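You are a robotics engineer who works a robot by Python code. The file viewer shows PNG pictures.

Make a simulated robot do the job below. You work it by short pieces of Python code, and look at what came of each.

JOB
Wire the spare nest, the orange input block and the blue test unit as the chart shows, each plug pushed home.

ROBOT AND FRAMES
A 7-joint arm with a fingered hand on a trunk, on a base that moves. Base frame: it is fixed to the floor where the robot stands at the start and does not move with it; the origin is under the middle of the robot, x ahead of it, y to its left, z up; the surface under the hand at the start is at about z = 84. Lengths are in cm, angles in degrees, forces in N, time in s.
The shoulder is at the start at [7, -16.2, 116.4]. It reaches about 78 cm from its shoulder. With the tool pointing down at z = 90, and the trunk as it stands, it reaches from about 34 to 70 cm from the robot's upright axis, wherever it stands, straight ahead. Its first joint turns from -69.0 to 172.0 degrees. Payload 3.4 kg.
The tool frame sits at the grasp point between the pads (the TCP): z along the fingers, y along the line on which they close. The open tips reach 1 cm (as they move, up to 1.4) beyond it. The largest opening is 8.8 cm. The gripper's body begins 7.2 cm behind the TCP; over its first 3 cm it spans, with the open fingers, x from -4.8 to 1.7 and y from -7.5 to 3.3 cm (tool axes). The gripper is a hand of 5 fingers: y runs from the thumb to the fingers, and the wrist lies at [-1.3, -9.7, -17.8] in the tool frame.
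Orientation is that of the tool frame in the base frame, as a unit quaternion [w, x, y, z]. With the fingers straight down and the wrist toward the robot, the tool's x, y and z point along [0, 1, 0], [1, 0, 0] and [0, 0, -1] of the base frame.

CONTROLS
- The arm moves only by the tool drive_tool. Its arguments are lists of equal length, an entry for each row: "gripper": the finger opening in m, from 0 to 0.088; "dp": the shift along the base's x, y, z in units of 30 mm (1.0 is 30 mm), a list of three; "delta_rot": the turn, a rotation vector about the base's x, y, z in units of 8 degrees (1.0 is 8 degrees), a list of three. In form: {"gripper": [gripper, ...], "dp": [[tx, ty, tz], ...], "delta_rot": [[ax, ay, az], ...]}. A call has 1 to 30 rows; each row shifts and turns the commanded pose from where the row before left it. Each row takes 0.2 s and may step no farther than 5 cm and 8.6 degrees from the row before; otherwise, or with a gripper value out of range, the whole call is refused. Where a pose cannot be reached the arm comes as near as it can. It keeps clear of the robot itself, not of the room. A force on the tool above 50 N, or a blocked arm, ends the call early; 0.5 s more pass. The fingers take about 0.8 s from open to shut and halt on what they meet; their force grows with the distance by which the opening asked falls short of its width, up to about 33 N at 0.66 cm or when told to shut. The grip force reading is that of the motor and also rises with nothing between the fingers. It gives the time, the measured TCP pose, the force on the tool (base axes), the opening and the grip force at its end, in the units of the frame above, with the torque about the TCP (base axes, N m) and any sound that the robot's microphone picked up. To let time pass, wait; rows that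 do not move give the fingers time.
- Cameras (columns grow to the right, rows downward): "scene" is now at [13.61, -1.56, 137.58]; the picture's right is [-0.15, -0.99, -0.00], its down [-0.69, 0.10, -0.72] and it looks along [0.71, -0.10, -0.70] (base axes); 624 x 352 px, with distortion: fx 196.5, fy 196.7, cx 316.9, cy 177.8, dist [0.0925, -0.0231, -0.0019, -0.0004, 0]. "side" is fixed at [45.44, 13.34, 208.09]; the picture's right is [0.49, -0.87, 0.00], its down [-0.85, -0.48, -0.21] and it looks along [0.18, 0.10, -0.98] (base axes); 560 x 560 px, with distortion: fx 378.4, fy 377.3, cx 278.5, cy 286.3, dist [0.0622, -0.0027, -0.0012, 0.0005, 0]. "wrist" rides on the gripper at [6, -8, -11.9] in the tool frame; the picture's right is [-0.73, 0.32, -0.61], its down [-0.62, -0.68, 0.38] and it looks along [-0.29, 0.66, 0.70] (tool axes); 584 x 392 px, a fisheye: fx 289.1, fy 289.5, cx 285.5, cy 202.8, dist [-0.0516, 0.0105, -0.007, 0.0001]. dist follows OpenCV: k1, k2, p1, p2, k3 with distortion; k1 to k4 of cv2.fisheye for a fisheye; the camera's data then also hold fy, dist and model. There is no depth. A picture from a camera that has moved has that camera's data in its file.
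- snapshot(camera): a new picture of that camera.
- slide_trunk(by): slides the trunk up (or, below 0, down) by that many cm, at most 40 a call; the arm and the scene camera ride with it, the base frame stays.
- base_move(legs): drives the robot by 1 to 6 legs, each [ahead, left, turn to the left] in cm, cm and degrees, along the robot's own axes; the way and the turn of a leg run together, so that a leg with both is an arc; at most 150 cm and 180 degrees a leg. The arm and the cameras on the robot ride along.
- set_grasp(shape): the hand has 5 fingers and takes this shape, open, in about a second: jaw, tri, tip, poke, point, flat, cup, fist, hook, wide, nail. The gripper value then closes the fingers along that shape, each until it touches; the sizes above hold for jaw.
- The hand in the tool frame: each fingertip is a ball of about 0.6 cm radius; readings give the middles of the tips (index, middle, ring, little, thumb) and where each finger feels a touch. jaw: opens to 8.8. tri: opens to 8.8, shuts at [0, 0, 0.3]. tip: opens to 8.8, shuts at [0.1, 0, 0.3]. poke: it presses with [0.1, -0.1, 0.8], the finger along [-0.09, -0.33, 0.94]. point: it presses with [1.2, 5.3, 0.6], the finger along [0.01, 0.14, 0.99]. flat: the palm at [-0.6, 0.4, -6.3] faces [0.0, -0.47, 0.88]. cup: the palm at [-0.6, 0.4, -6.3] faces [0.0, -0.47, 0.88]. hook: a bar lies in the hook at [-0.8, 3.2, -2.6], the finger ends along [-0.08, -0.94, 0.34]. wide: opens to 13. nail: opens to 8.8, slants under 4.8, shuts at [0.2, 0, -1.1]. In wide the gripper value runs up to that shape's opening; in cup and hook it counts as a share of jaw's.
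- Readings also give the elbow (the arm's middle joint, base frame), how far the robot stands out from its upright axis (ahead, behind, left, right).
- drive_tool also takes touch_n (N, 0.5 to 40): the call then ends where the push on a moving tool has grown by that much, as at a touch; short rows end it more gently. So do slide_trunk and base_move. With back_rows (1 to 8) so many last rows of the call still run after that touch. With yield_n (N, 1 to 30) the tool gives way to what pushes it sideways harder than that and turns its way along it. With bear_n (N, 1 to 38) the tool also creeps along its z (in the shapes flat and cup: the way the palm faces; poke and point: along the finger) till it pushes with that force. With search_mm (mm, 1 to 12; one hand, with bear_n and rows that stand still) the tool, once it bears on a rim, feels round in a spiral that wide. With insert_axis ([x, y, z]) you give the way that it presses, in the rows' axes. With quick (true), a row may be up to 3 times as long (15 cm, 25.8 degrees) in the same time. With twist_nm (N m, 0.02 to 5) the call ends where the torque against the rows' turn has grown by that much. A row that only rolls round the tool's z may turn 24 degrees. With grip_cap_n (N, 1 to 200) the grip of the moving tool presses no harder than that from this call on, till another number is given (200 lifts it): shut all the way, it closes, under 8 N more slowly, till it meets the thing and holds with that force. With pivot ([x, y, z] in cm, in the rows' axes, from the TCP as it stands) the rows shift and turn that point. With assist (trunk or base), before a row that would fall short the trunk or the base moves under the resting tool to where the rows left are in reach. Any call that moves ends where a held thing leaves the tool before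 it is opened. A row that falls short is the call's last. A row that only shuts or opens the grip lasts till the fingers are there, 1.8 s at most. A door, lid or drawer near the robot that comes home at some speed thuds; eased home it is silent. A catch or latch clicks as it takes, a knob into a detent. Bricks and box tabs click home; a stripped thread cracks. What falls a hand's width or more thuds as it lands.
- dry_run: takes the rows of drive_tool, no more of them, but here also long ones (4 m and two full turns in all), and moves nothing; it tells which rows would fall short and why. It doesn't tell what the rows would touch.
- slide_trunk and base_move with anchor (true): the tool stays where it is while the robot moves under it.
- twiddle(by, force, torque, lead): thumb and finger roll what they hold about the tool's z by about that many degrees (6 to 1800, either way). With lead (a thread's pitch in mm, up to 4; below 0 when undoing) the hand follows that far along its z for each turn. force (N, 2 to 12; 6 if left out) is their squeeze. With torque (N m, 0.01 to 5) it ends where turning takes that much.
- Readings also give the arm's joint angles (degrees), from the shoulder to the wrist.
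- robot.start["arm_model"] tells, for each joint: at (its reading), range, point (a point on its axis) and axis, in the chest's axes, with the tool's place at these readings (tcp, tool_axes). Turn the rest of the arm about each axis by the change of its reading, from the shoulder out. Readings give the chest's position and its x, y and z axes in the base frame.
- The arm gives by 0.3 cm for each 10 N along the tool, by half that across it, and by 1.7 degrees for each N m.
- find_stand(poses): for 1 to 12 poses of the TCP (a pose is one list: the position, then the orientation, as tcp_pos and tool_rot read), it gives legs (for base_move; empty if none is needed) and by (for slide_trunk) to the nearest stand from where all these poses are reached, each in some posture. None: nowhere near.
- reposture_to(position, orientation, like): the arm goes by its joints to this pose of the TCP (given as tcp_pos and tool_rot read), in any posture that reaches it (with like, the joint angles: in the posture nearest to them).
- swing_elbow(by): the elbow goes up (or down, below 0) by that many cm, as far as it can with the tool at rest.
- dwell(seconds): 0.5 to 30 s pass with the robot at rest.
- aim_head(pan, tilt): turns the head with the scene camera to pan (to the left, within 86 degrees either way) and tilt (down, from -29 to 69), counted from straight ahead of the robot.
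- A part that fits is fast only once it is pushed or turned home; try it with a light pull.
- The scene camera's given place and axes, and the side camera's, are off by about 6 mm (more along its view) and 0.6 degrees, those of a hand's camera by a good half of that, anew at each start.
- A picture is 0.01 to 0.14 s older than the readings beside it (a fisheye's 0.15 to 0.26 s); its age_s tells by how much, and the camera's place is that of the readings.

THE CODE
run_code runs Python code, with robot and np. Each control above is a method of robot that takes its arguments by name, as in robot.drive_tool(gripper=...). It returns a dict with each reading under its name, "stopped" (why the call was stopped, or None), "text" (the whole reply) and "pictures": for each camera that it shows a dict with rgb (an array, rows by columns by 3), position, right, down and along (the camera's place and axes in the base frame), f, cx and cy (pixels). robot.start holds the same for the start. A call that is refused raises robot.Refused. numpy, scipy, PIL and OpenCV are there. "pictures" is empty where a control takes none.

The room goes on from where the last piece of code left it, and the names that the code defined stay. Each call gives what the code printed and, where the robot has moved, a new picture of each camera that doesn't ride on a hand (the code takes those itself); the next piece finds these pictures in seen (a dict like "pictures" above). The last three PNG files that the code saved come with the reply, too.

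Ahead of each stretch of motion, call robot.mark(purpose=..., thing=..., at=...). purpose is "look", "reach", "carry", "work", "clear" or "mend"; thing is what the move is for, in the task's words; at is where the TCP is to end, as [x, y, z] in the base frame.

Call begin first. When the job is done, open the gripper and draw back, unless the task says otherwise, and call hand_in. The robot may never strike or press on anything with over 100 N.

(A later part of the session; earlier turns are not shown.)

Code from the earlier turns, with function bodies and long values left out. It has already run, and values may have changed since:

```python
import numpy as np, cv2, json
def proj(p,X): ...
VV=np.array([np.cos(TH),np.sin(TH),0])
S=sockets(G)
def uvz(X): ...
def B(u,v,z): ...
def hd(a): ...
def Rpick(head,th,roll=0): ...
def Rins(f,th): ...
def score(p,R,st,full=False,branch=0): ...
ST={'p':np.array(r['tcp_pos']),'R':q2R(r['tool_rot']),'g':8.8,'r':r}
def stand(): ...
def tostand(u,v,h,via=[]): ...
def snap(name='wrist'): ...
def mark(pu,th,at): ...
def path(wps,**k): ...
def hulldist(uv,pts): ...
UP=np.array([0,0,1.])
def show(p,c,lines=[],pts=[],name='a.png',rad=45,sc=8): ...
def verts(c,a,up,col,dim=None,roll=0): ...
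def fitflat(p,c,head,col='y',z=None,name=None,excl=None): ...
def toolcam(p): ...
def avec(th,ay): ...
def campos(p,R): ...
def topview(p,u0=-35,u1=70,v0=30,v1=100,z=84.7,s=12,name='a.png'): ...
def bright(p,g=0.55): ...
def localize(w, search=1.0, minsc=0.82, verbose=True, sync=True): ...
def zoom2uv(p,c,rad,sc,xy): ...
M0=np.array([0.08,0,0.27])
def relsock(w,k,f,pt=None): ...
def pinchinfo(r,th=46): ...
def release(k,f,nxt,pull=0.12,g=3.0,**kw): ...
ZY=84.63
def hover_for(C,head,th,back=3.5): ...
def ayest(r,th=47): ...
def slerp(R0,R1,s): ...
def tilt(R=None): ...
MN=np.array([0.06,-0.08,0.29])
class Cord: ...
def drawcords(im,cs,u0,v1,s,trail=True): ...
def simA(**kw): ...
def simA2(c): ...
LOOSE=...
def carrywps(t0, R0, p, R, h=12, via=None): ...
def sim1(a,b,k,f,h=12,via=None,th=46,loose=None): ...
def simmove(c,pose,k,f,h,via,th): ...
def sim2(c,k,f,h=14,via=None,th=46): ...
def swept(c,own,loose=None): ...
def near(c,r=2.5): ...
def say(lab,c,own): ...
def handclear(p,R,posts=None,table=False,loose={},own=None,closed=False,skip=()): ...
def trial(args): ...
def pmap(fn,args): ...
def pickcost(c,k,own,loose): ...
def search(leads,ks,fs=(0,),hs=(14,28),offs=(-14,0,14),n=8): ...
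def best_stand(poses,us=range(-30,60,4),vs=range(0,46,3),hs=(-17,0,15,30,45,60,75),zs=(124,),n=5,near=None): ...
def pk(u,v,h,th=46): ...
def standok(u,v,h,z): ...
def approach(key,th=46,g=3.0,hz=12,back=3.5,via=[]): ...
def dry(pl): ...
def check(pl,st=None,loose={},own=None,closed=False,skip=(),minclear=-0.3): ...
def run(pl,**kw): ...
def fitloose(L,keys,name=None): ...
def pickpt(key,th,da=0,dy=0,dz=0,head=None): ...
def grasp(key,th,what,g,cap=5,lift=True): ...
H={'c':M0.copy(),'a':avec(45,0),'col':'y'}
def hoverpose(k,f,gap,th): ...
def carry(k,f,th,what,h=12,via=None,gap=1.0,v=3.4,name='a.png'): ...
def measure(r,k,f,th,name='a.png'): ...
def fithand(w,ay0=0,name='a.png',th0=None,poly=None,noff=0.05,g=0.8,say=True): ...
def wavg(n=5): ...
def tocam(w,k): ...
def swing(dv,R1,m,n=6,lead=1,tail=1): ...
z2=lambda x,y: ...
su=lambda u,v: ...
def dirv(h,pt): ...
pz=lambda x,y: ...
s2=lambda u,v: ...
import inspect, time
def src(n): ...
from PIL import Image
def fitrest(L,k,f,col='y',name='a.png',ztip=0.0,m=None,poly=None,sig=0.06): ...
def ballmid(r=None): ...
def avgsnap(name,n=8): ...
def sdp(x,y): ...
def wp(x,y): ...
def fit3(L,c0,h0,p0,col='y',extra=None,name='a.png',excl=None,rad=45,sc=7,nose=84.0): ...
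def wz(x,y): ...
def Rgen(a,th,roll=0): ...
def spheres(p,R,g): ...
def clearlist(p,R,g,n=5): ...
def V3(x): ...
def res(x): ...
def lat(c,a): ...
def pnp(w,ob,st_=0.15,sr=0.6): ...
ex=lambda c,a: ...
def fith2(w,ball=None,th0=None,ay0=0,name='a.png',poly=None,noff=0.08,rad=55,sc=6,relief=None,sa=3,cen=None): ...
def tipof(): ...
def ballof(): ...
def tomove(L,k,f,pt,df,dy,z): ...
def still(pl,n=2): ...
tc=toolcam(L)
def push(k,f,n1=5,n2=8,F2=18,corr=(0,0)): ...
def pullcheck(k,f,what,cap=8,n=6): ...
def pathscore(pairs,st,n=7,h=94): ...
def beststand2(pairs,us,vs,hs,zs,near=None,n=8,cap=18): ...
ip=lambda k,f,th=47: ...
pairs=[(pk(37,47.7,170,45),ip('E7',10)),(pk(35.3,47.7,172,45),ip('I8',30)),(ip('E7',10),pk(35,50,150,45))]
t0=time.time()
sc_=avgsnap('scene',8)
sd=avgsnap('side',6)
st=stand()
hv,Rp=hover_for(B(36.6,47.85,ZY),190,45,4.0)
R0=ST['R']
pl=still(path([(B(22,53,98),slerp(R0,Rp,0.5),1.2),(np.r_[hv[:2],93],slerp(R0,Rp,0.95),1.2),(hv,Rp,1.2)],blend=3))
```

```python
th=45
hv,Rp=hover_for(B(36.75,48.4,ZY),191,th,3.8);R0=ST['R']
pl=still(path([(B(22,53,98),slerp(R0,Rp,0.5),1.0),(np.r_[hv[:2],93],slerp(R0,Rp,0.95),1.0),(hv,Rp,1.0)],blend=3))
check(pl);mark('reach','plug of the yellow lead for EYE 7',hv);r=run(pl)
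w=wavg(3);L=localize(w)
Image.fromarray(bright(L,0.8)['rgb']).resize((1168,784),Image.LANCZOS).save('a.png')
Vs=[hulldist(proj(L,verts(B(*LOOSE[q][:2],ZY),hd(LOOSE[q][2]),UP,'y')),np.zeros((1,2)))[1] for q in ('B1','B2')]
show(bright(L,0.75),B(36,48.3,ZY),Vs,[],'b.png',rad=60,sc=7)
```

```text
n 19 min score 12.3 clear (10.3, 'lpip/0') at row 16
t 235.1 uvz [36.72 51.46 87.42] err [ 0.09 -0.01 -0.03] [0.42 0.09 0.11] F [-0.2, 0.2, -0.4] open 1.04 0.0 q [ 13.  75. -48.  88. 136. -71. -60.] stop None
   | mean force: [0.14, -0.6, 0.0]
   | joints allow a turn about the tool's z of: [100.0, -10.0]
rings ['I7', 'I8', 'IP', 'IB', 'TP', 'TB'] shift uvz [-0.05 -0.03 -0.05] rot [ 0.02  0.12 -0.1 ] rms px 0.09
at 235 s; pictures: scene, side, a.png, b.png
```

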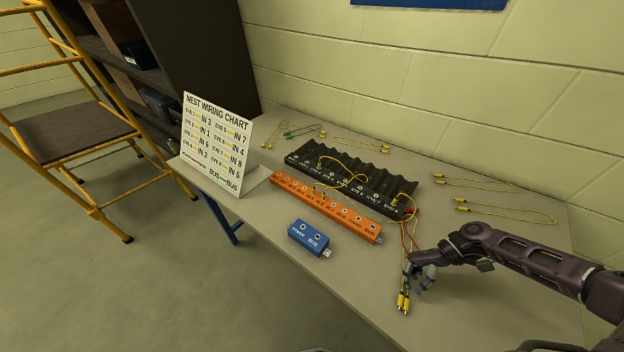

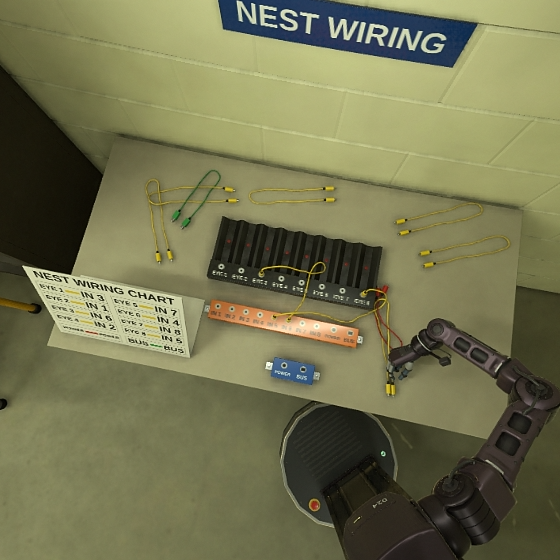

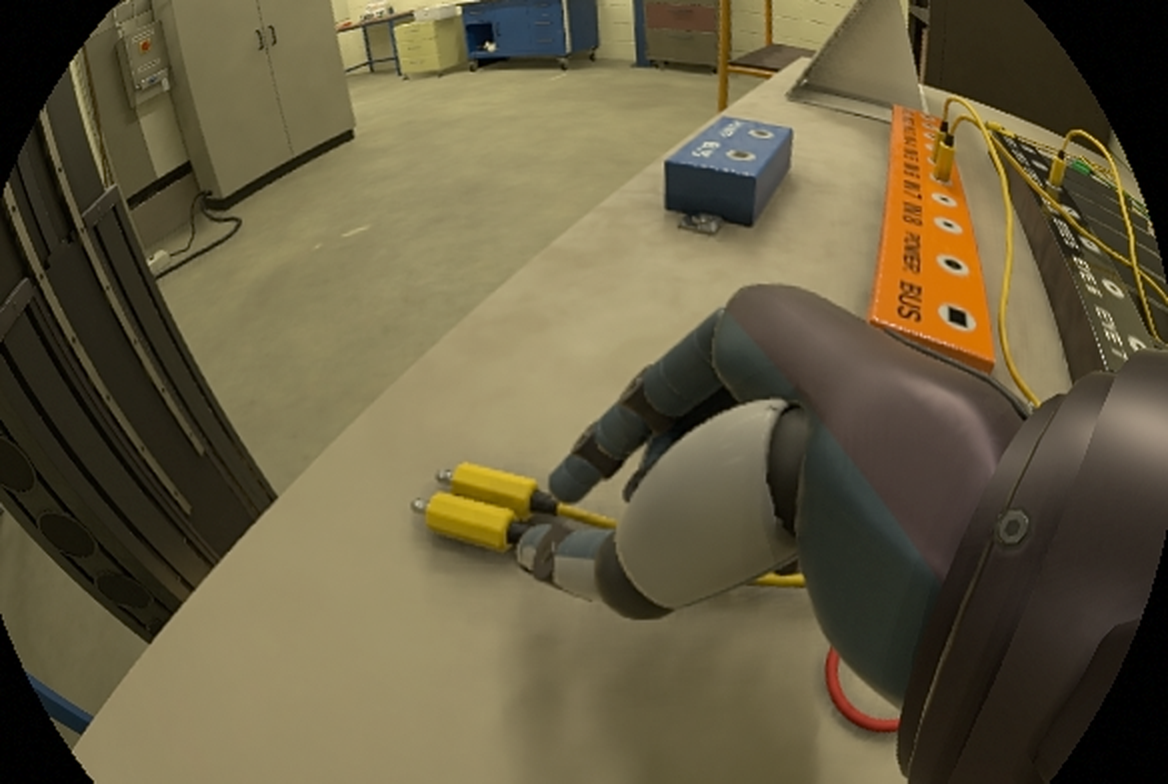

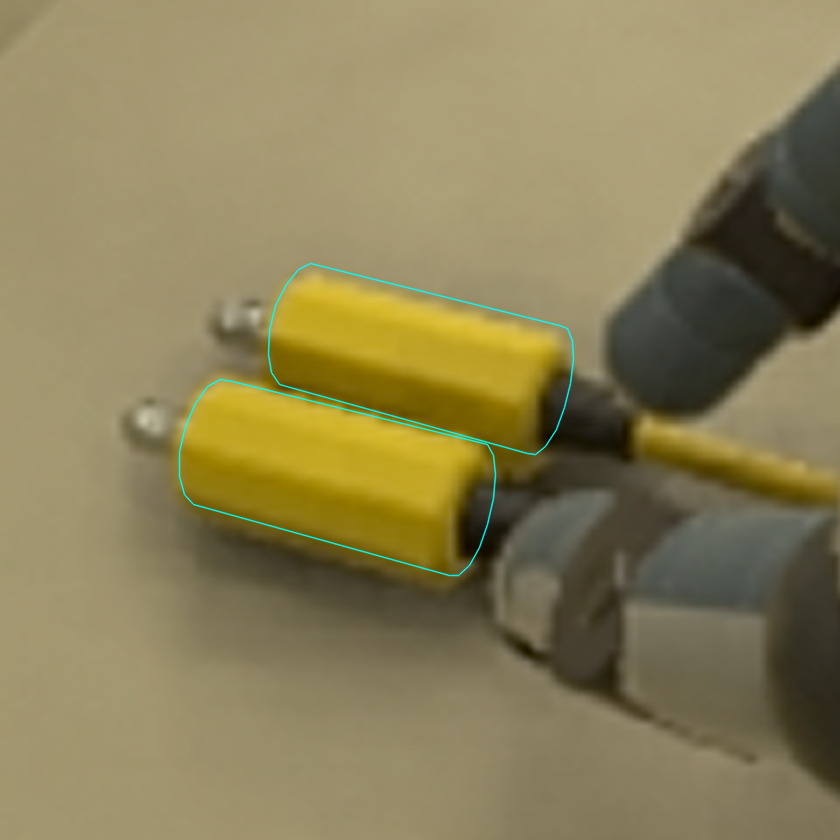

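```python
print(r['fingertips'][0],r['fingertips'][4])
h=191;R=Rpick(h,th);C=B(36.93,47.87,ZY);y=R[:,1];a=hd(h)
at=lambda da,dy,z:C+a*da+y*dy+[0,0,z-ZY]-R@MN
pl=[(at(-3.2,-0.33,86.2),R,1.0),(at(-3.2,-0.33,85.4),R,1.0),(at(-3.2,-0.33,85.0),R,1.0),(at(-3.2,-0.33,84.97),R,1.0),(at(-3.1,0,84.97),R,2.6),(at(-2.8,0.1,84.97),R,2.6),(at(-2.0,0.1,84.97),R,2.6),(at(-1.0,0.05,84.97),R,2.6),(at(0,0,84.97),R,2.6)]
assert dry(pl);mark('reach','plug of the yellow lead for EYE 7',pl[-1][0]);r=run(still(pl))
L=localize(wavg(3));print('meet',uvz(L['t']+L['Rt']@MN))
Vs=[hulldist(proj(L,verts(C,a,UP,'y')),np.zeros((1,2)))[1]]
show(bright(L,0.75),C,Vs,[],'a.png',rad=70,sc=6)
```

```text
[0.07, 1.09, 0.34] [-0.02, -1.13, 0.16]
t 237.6 uvz [36.76 47.97 85.04] err [-0.13  0.01 -0.09] [-0.29  0.18  0.02] F [-0.8, -0.5, -0.1] open 2.81 0.0 q [  8.  75. -49.  92. 134. -64. -61.] stop None
   | mean force: [0.2, -0.03, -0.09]
   | joints allow a turn about the tool's z of: [110.0, -20.0]
rings ['I7', 'I8', 'IP', 'IB', 'TP'] shift uvz [-0.05 -0.08 -0.07] rot [-0.03  0.   -0.01] rms px 0.05
meet [36.85 47.73 84.83]
at 238 s; pictures: scene, side, a.png
```

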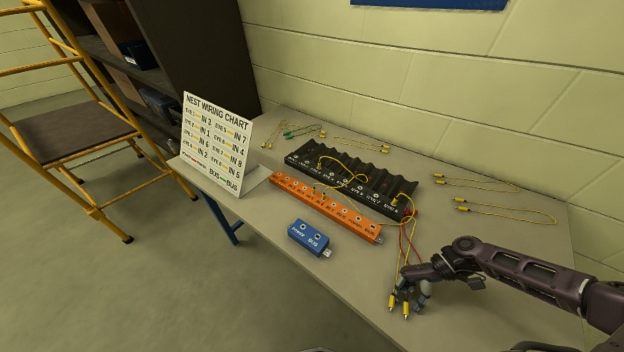

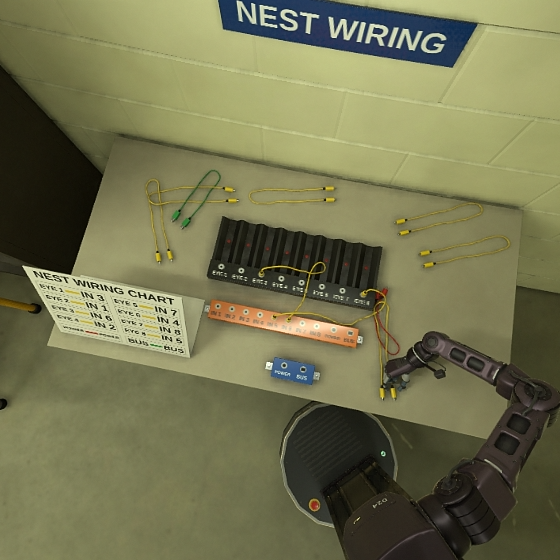

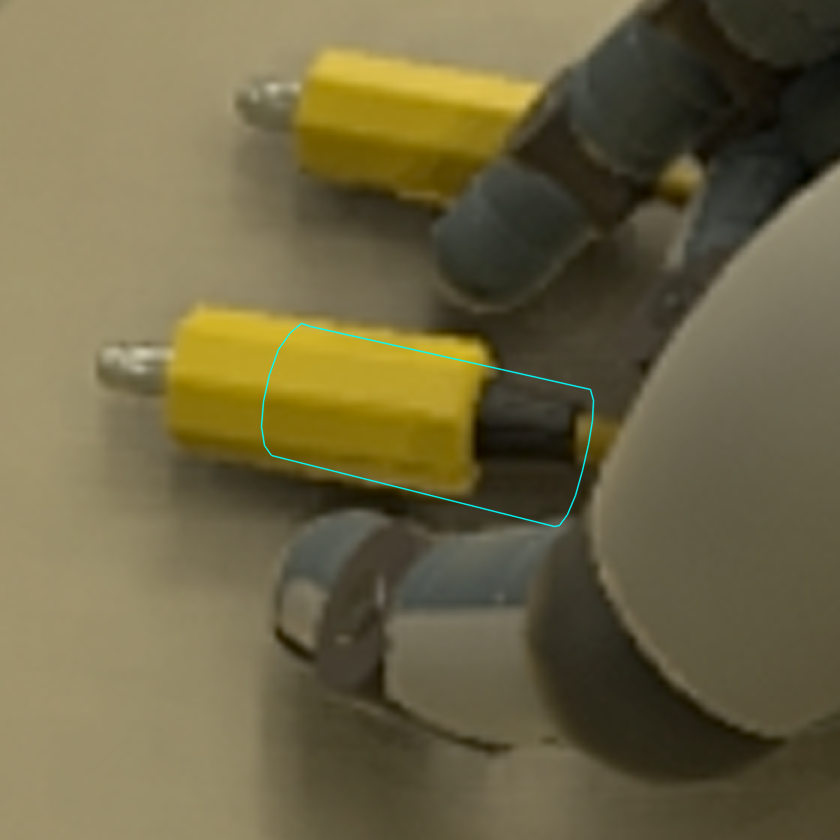

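```python
C,h,e=fitflat(L,C+a*0.9,200,name='b.png');print(uvz(C),h,e)
def nip(C,h,th=45,g=2.6,cap=4.5,da=0,zs=84.0,pre=[],col='y'):
    R=Rpick(h,th);p=np.r_[C[:2],zs+0.92]+hd(h)*da-R@MN
    pl=path(pre+[(p,R,g)],v=1.2,w=6,blend=0.4);assert dry(pl);run(pl)
    r=run([(p,R,g)]*2+[(p,R,0)]*5,bear_n=3,insert_axis=[0,0,-1],grip_cap_n=cap);pinchinfo(r,th)
    L=localize(wavg(2));H.update(c=L['Rt'].T@(C-L['t']),a=L['Rt'].T@hd(h),col=col);print('expected c',H['c'],'ay',np.round(ayest(r,th),1))
    return r,L
print(score(*pk(*uvz(C)[:2],h,45),stand()))
r,L=nip(C,h-3);x=fith2(L,None,45,3,sa=3)
```

```text
[37.05 46.86 84.63] 196.53408319481952 0.30497326383891277
16.59697109148447
t 238.1 uvz [37.01 47.19 85.38] err [ 0.13 -0.06  0.3 ] [ 0.22 -0.21 -0.  ] F [0.2, 0.3, 0.7] open 2.81 0.0 q [  8.  75. -49.  94. 133. -64. -61.] stop None
   | joints allow a turn about the tool's z of: [110.0, -20.0]
t 241.1 uvz [37.03 47.19 84.97] err [ 0.13 -0.08 -0.11] [ 0.18 -0.07  0.02] F [-0.3, 1.0, 3.5] open 0.97 4.3 q [  8.  75. -49.  94. 133. -64. -61.] stop None
   | mean force: [-0.15, 0.28, 1.57]
   | touch: [[0.07, 0.78, 0.28], -, -, -, [0.01, -0.69, 0.25]]
   | joints allow a turn about the tool's z of: [110.0, -20.0]
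   index centre f 0.20 y 1.02 a -0.01 contact-centre f -0.18 y -0.24 a 0.01
   thumb centre f -0.12 y -1.09 a -0.05 contact-centre f 0.16 y 0.40 a -0.01
rings ['I7', 'I8', 'IP', 'IB', 'TP', 'TB'] shift uvz [-0.12 -0.04 -0.02] rot [ 0.01 -0.   -0.01] rms px 0.07
expected c [ 0.06 -0.07  0.48] ay [-1.  -2.5]
in hand c [ 0.02 -0.05  0.55] theta 31.1 ay 4.8 W 1.33 cost 13.9 along 0.23
at 241 s; pictures: scene, side, b.png, a.png
```

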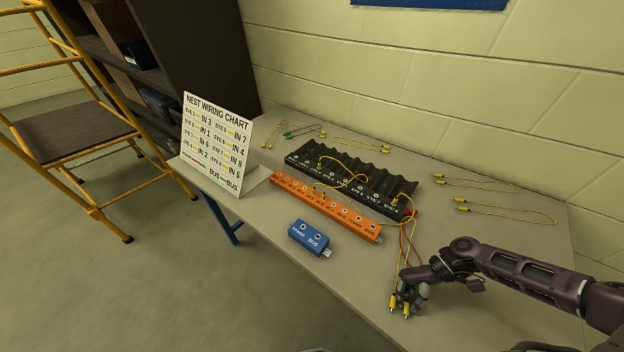

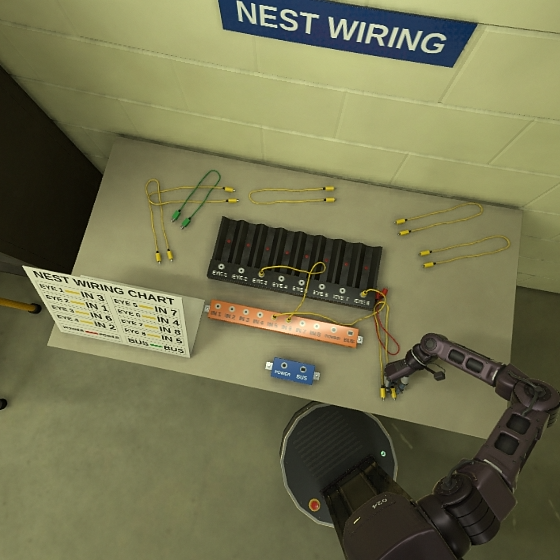

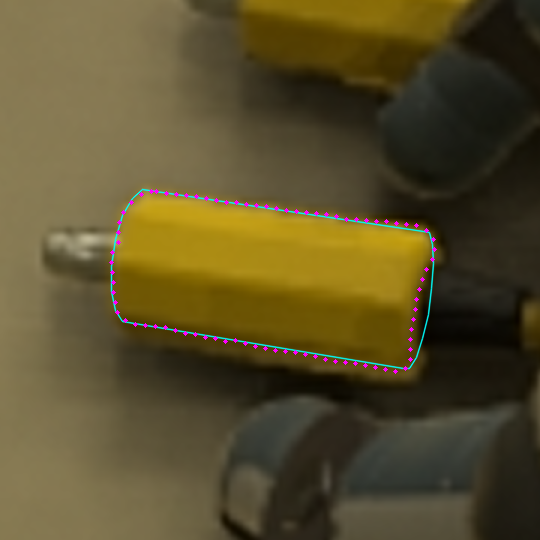

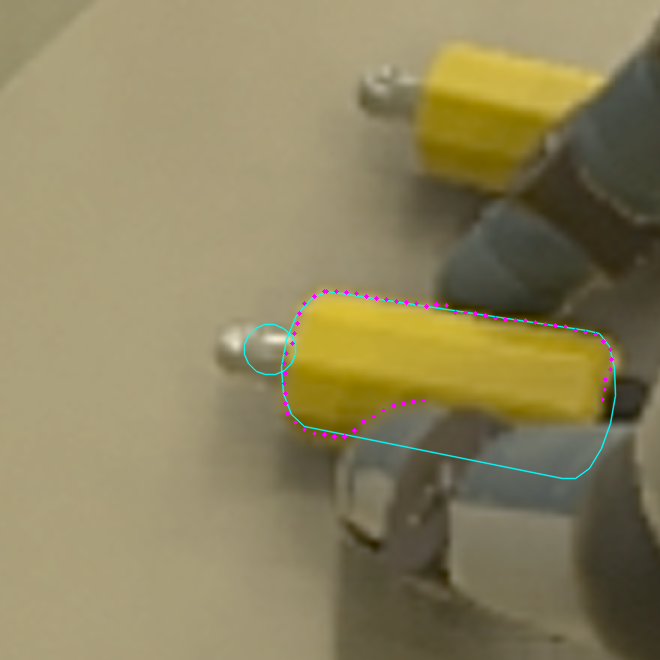

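```python
H.update(c=np.array([0.08,-0.07,0.48]),a=avec(45,-4))
k='E7';f=-10;th=46
p,R=hoverpose(k,f,1.0,th);p0=ST['p'].copy();R0=ST['R'].copy()
Ra=Rgen(dirv(180,-15),45);Rb=Rgen(dirv(165,-55),45)
wps=[(p0+[0,0,1.0],R0,None),(B(30,51,91),Ra,None),(B(20,62,96),Rb,None),(np.r_[p[:2],94]-VV*1.5,slerp(Rb,R,0.85),None),(p,R,None)]
pl=still(path(wps,v=3.0,w=8,blend=3))
check(pl,closed=True);print('home',handclear(p-[0,0,1.9],R,closed=True),campos(p,R))
mark('carry','yellow plug to EYE 7',p)
r=run(pl)
def look(k,f,name='a.png'):
    global tc
    r=ST['r'];pinchinfo(r,th);L=localize(wavg(3));tc=toolcam(L);print('ay',np.round(ayest(r,th),1))
    show(bright(tc,0.65),M0+avec(46,0)*1.2,[],[proj(L,S[k])],name,rad=55,sc=8);return L
def zb(x,y): return zoom2uv(tc,M0+avec(46,0)*1.2,55,8,(x,y))
L=look(k,f);sd=snap('side');topview(sd,-10,50,40,90,85,14,'b.png')
```

```text
n 18 min score 18.6 clear (2.7, 'itip/2') at row 15
home (0.8, 'itip/2') [21.87 60.03 95.1 ]
t 242.8 uvz [29.18 52.11 91.53] err [-17.79 -19.68   0.71] [-15.02  69.89   7.28] F [0.1, -0.5, 0.0] open 0.0 1.6 q [ 15.  84. -45. 113. 116. -41. -33.] stop stopped in row 7: the held thing left the tool; the commanded pose is now the measured one
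   | joints allow a turn about the tool's z of: [80.0, -50.0]
   | stopped in row 7: the held thing left the tool; the commanded pose is now the measured one
no rings
ay [-7.9]
at 243 s; pictures: scene, side, a.png, b.png
```

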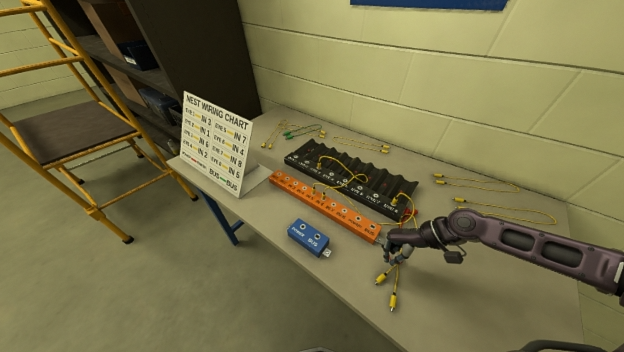

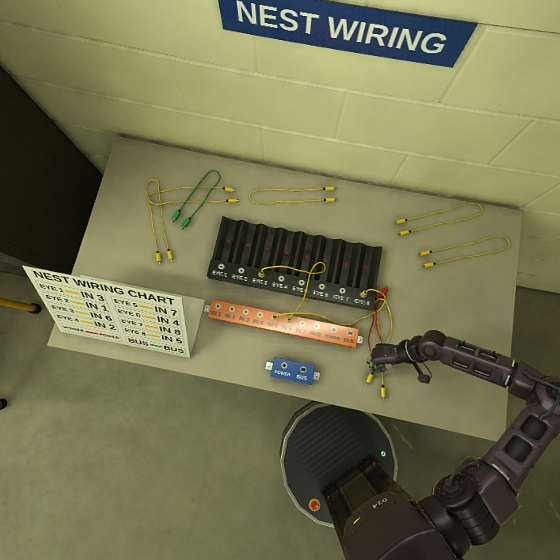

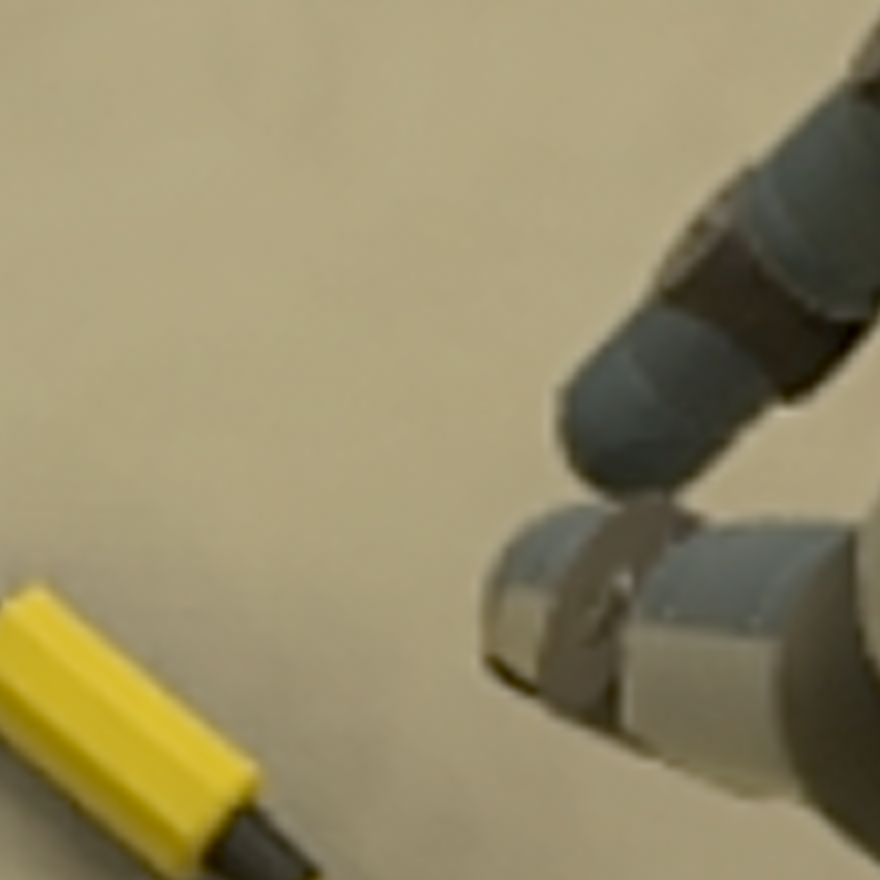

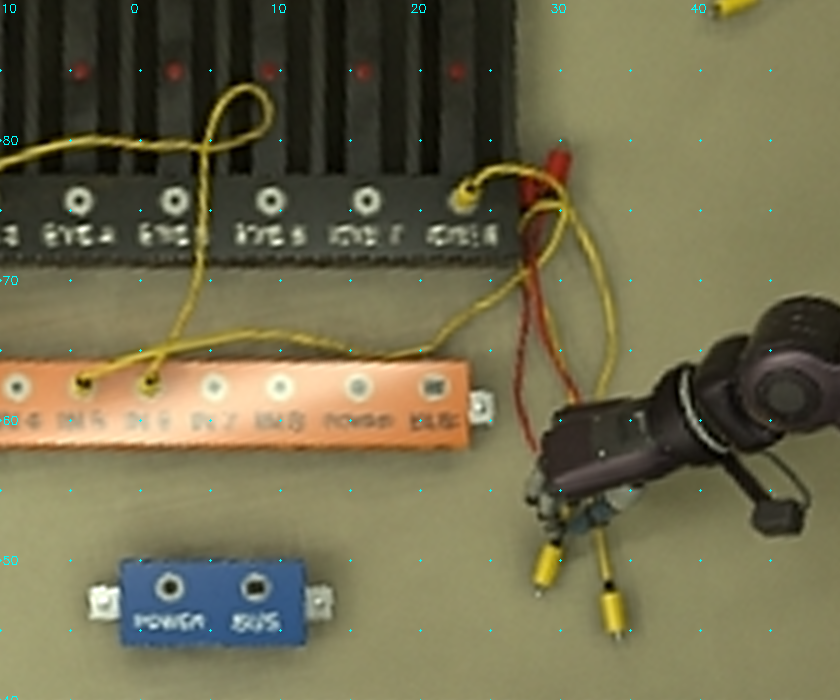

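```python
th=45;LOOSE.update(B2=(29,49.3,160),B1=(33.8,46.5,187));sc_=avgsnap('scene',4);fitloose(sc_,['B1','B2']);fitloose(avgsnap('side',4),['B1','B2'])
C,h,e=fitflat(sc_,B(29,49.3,ZY),160)
hv,Rp=hover_for(C,h,th,3.3)
pl=still(path([(hv,Rp,3.0)],v=1.5,w=6));check(pl)
mark('mend','dropped yellow plug for EYE 7',hv);r=run(pl)
L=localize(wavg(3));C,h,e=fitflat(L,C,h,name='a.png');print(uvz(C),h,e)
Image.fromarray(bright(L,0.8)['rgb']).resize((1168,784),Image.LANCZOS).save('b.png')
```

```text
B1 [33.93 46.44 84.63] 188.6 0.3
B2 [29.27 49.76 84.63] 162.5 0.3
B1 [33.88 46.41 84.63] 192.0 0.52
B2 [29.21 49.68 84.63] 160.0 0.43
n 7 min score 23.8 clear (5.5, 'ipip/0') at row 4
t 244.4 uvz [30.43 52.18 86.96] err [ 0.07  0.12 -0.14] [-0.3   0.03  0.23] F [0.3, -0.3, 0.1] open 2.91 0.1 q [  2.  78. -44.  98. 146. -41. -50.] stop None
   | mean force: [0.04, -0.2, 0.2]
   | joints allow a turn about the tool's z of: [20.0, -50.0]
rings ['E5', 'E6', 'E7', 'I7', 'I8', 'IP', 'TP', 'TB'] shift uvz [-0.04  0.02 -0.12] rot [-0.04  0.02  0.  ] rms px 0.08
[29.16 49.62 84.63] 164.55044723969843 0.3005433997969691
at 244 s; pictures: scene, side, a.png, b.png
```

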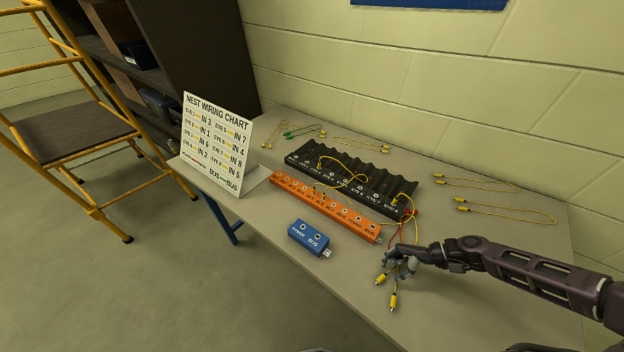

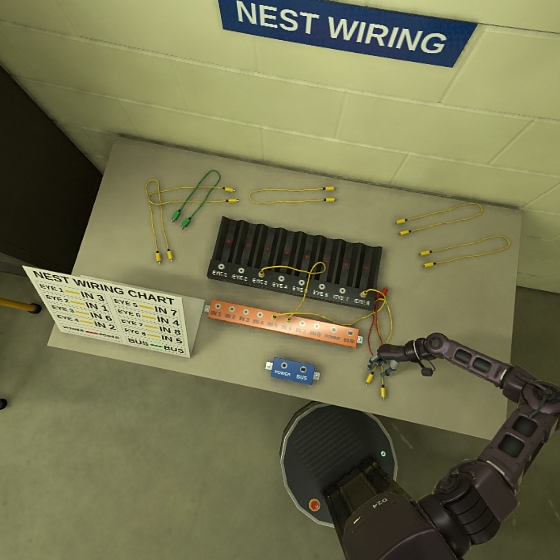

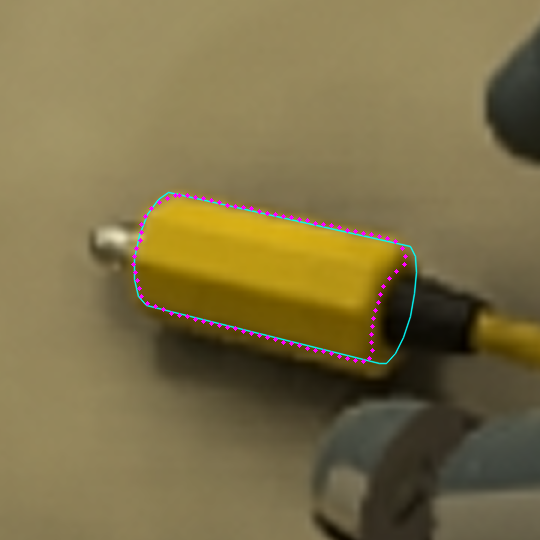

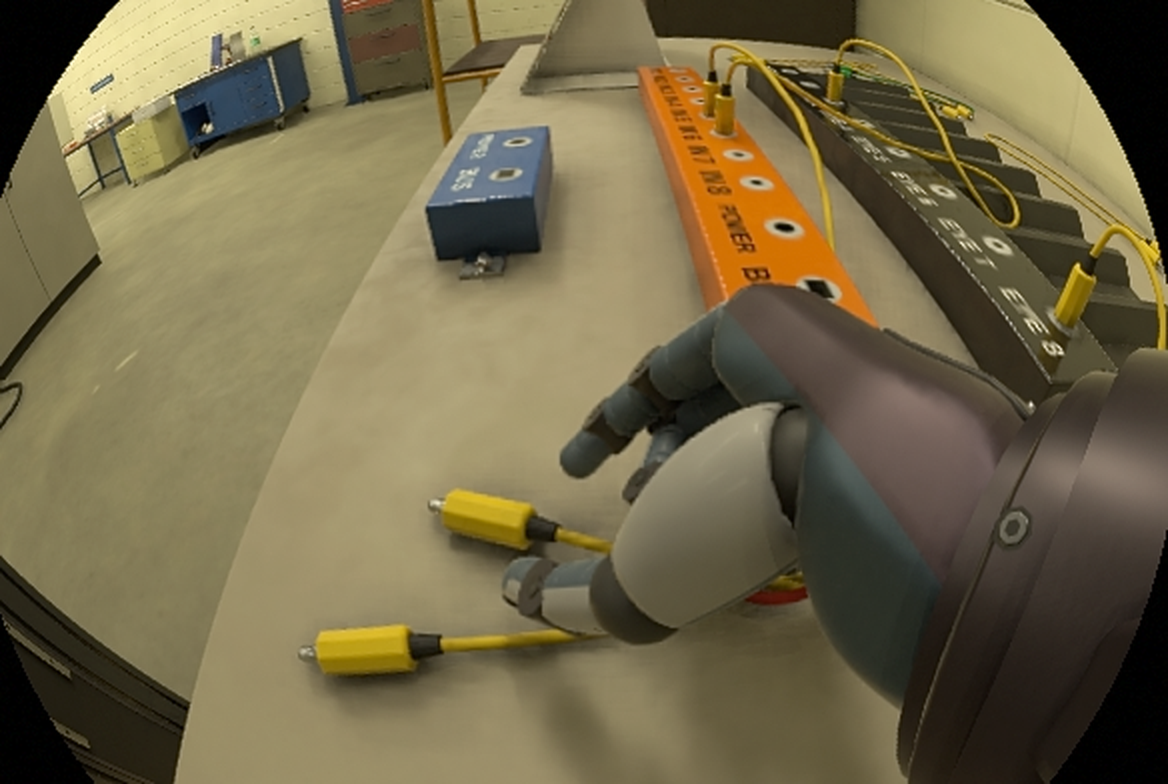

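```python
def nip(C,h,th=45,g=2.6,cap=3,da=0,zs=84.0,col='y',bear=2.5,lift=1.5):
    R=Rpick(h,th);p=np.r_[C[:2],zs+0.95]+hd(h)*da-R@MN
    pl=path([(p+[0,0,0.6]-hd(h)*0.4,R,g),(p,R,g)] if ST['p'][2]>p[2]+1 else [(p,R,g)],v=1.3,w=6,blend=0.4);assert dry(pl);run(pl)
    r=run([(p,R,g)]*2+[(p,R,0)]*5,bear_n=bear,insert_axis=[0,0,-1],grip_cap_n=cap);pinchinfo(r,th)
    L=localize(wavg(2));H.update(c=L['Rt'].T@(C-L['t']),a=L['Rt'].T@hd(h),col=col);print('expected c',H['c'],'ay',np.round(ayest(r,th),1))
    if lift:
        p=ST['p'].copy();R=ST['R'].copy();r=run([(p+[0,0,lift*s]+hd(h)*0.3*s,R,0) for s in (0.2,0.55,1,1)]);pinchinfo(r,th)
    return r,L
mark('reach','yellow plug for EYE 7',C)
r,L=nip(C,h);L=look(k,f)
```

```text
t 245.5 uvz [29.3  49.66 85.25] err [-0.16 -0.21  0.14] [-0.32  0.17 -0.08] F [-0.5, -0.2, 0.2] open 2.63 0.1 q [  4.  74. -46. 100. 141. -38. -47.] stop None
   | joints allow a turn about the tool's z of: [20.0, -50.0]
t 248.8 uvz [29.2  49.79 85.06] err [-0.06 -0.08 -0.05] [-0.32  0.17 -0.08] F [0.7, -0.7, 3.9] open 0.94 3.3 q [  4.  74. -46.  99. 140. -38. -47.] stop None
   | mean force: [0.01, -0.03, 1.17]
   | touch: [[0.1, 0.8, 0.22], -, -, -, [-0.04, -0.71, 0.39]]
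   | joints allow a turn about the tool's z of: [20.0, -50.0]
   index centre f -0.01 y 1.18 a 0.08 contact-centre f -0.04 y -0.38 a -0.11
   thumb centre f -0.01 y -1.10 a 0.07 contact-centre f 0.18 y 0.39 a -0.07
rings ['E5', 'E6', 'E7', 'I7', 'I8', 'IP', 'IB', 'TP', 'TB'] shift uvz [-0.06 -0.01 -0.16] rot [ 0.02  0.01 -0.01] rms px 0.07
expected c [ 0.   -0.09  0.32] ay [-0.4  0.8]
t 251.1 uvz [29.33 49.45 86.19] err [-0.03 -0.29 -0.16] [-0.01 -0.02  0.03] F [-0.1, -0.2, -0.5] open 0.92 3.2 q [  3.  76. -45. 102. 141. -37. -46.] stop None
   | touch: [[0.01, 0.83, 0.43], -, -, -, [-0.09, -0.57, 0.32]]
   | joints allow a turn about the tool's z of: [20.0, -50.0]
   index centre f -0.01 y 1.18 a 0.08 contact-centre f 0.18 y -0.35 a -0.02
   thumb centre f 0.13 y -1.01 a -0.12 contact-centre f 0.02 y 0.44 a 0.04
   index centre f -0.01 y 1.18 a 0.08 contact-centre f 0.18 y -0.35 a -0.02
   thumb centre f 0.13 y -1.01 a -0.12 contact-centre f 0.02 y 0.44 a 0.04
rings ['E5', 'E6', 'E7', 'I7', 'I8', 'IP', 'IB', 'TP', 'TB'] shift uvz [-0.15  0.08 -0.11] rot [-0.04 -0.04 -0.04] rms px 0.07
ay [-5.3 -6.1]
at 251 s; pictures: scene, side, a.png
```

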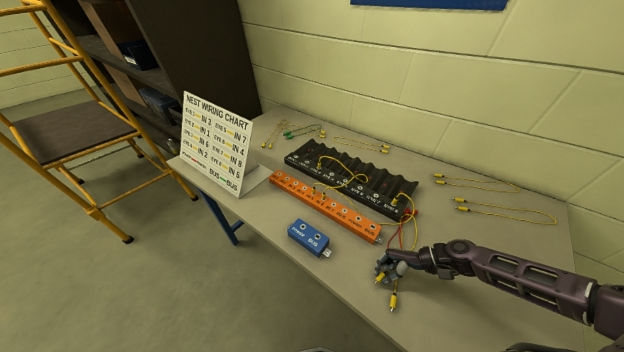

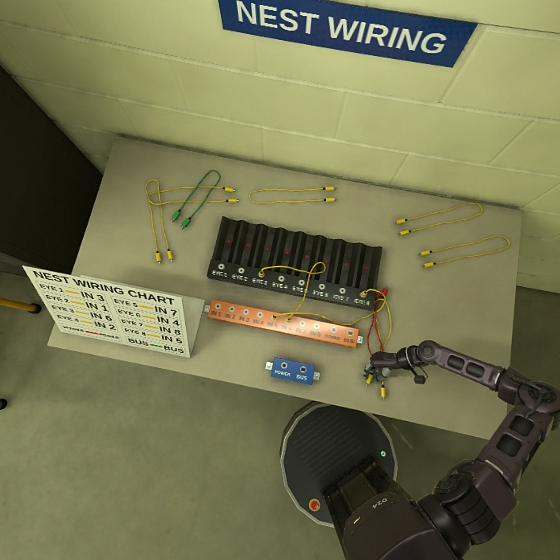

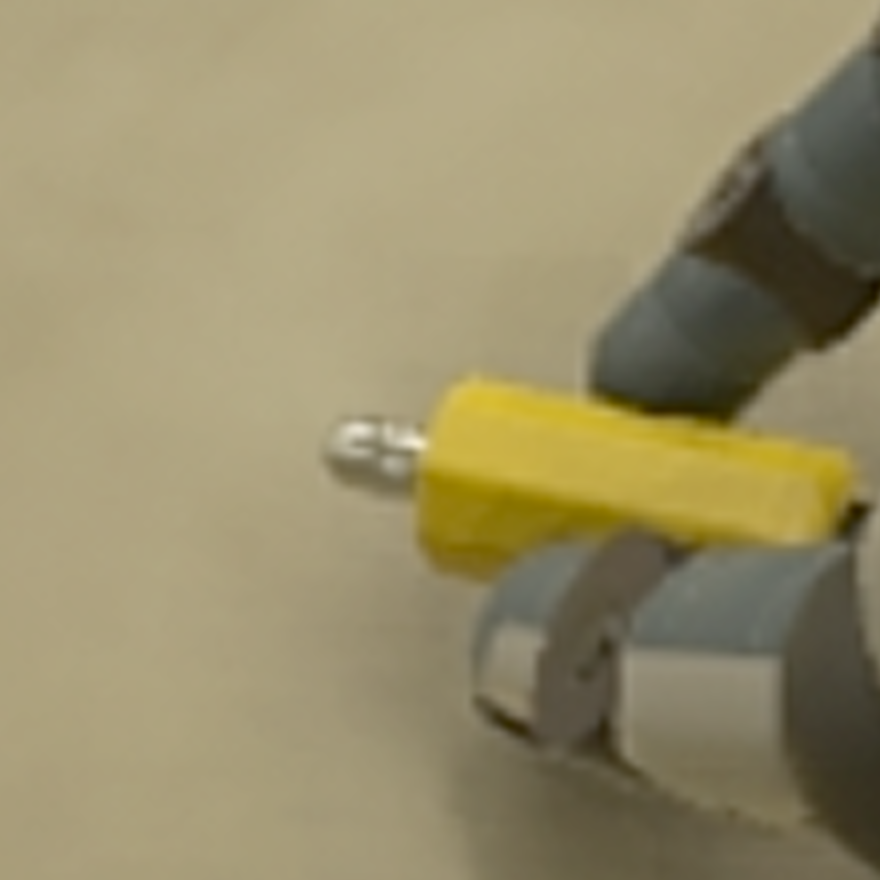

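```python
H.update(c=np.array([0.0,-0.05,0.35]),a=avec(45,-4))
k='E7';f=-10;th=46
p,R=hoverpose(k,f,1.0,th);p0=ST['p'].copy();R0=ST['R'].copy()
Ra=Rgen(dirv(145,-10),45);Rb=Rgen(dirv(140,-45),45)
wps=[(B(23,51,90.5),Ra,None),(B(16.5,60,95),Rb,None),(np.r_[p[:2],94]-VV*2.5,slerp(Rb,R,0.8),None),(p,R,None)]
pl=still(path(wps,v=2.7,w=8,blend=3))
check(pl,closed=True)
mark('carry','yellow plug to EYE 7',p)
r=run(pl)
L=look(k,f);sd=snap('side');topview(sd,-10,50,40,90,85,14,'b.png')
```

```text
n 18 min score 22.8 clear (2.6, 'itip/2') at row 15
t 255.1 uvz [15.57 75.12 90.82] err [0.14 0.12 0.15] [-0.16  0.11  0.26] F [0.5, -0.5, 0.0] open 0.91 3.0 q [ 46.  56. -67.  96.  10. -48.  14.] stop None
   | mean force: [-0.34, 0.52, 0.01]
   | touch: [[0.04, 0.72, 0.38], -, -, -, [0.05, -0.5, 0.25]]
   | joints allow a turn about the tool's z of: [200.0, -150.0]
   index centre f -0.01 y 1.18 a 0.09 contact-centre f 0.12 y -0.46 a -0.04
   thumb centre f 0.04 y -0.95 a -0.03 contact-centre f -0.04 y 0.45 a -0.01
rings ['E5', 'E6', 'E7'] shift uvz [-0.16  0.08 -0.25] rot [-0.03 -0.01 -0.03] rms px 0.10
ay [-3.1 -3.9]
at 255 s; pictures: scene, side, a.png, b.png
```

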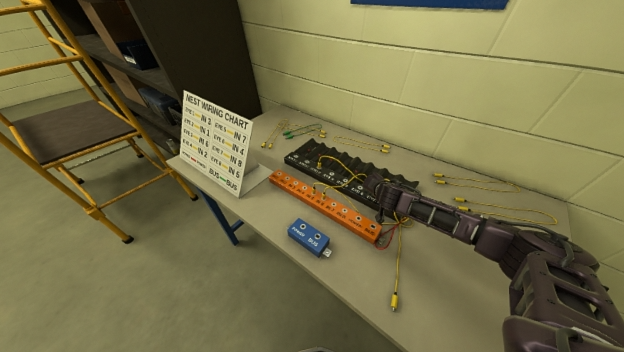

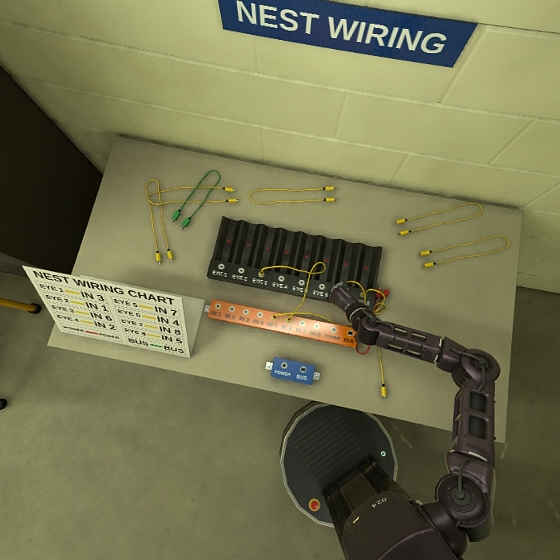

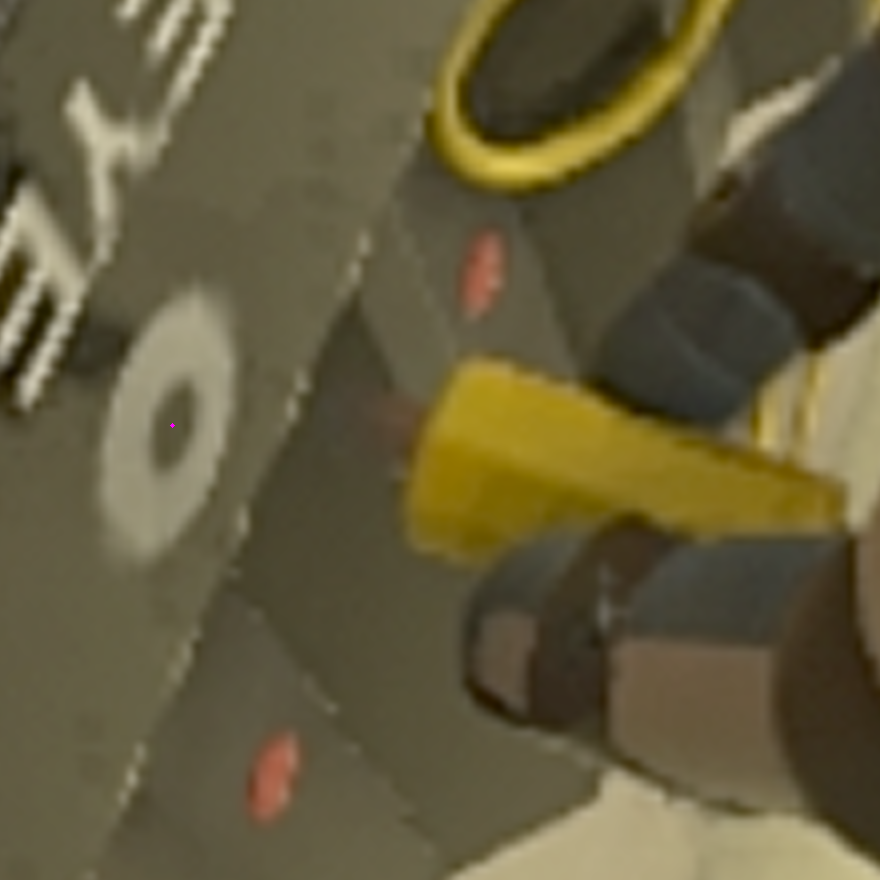

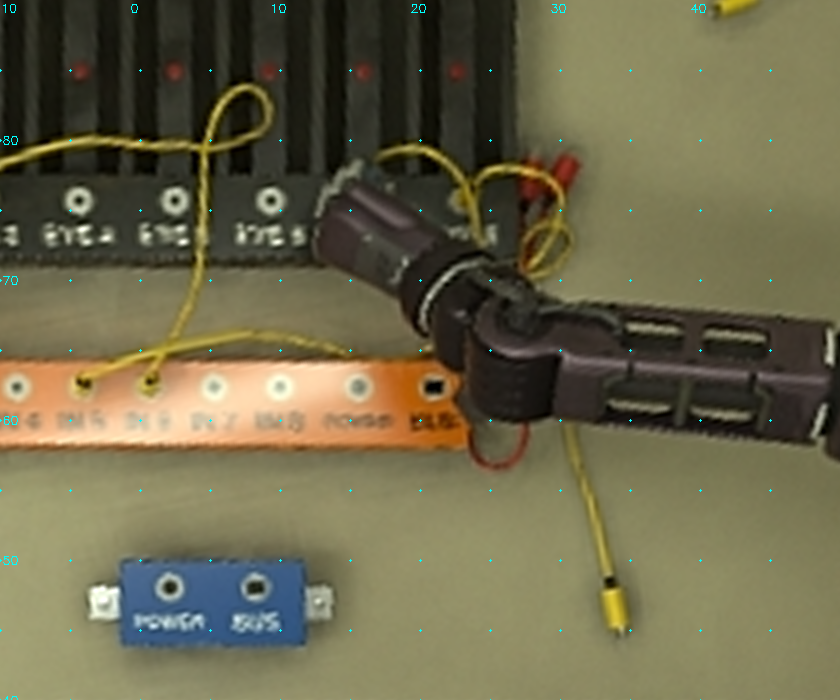

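```python
x=fith2(L,None,52,-2,sa=2.5)
print('ball',relsock(L,k,f,ballof()),'pinch',relsock(L,k,f,ballmid()),'tilt',tilt())
show(bright(tc,0.45),M0+avec(46,0)*1.8,[],[],'b.png',rad=25,sc=14)
```

```text
in hand c [-0.1   0.05  0.4 ] theta 56.3 ay -2.0 W 1.31 cost 50.3 along -0.11
ball [-0.09  0.44  1.22] pinch [0.07 0.58 3.13] tilt 10.600364879697338
at 255 s; pictures: a.png, b.png
```

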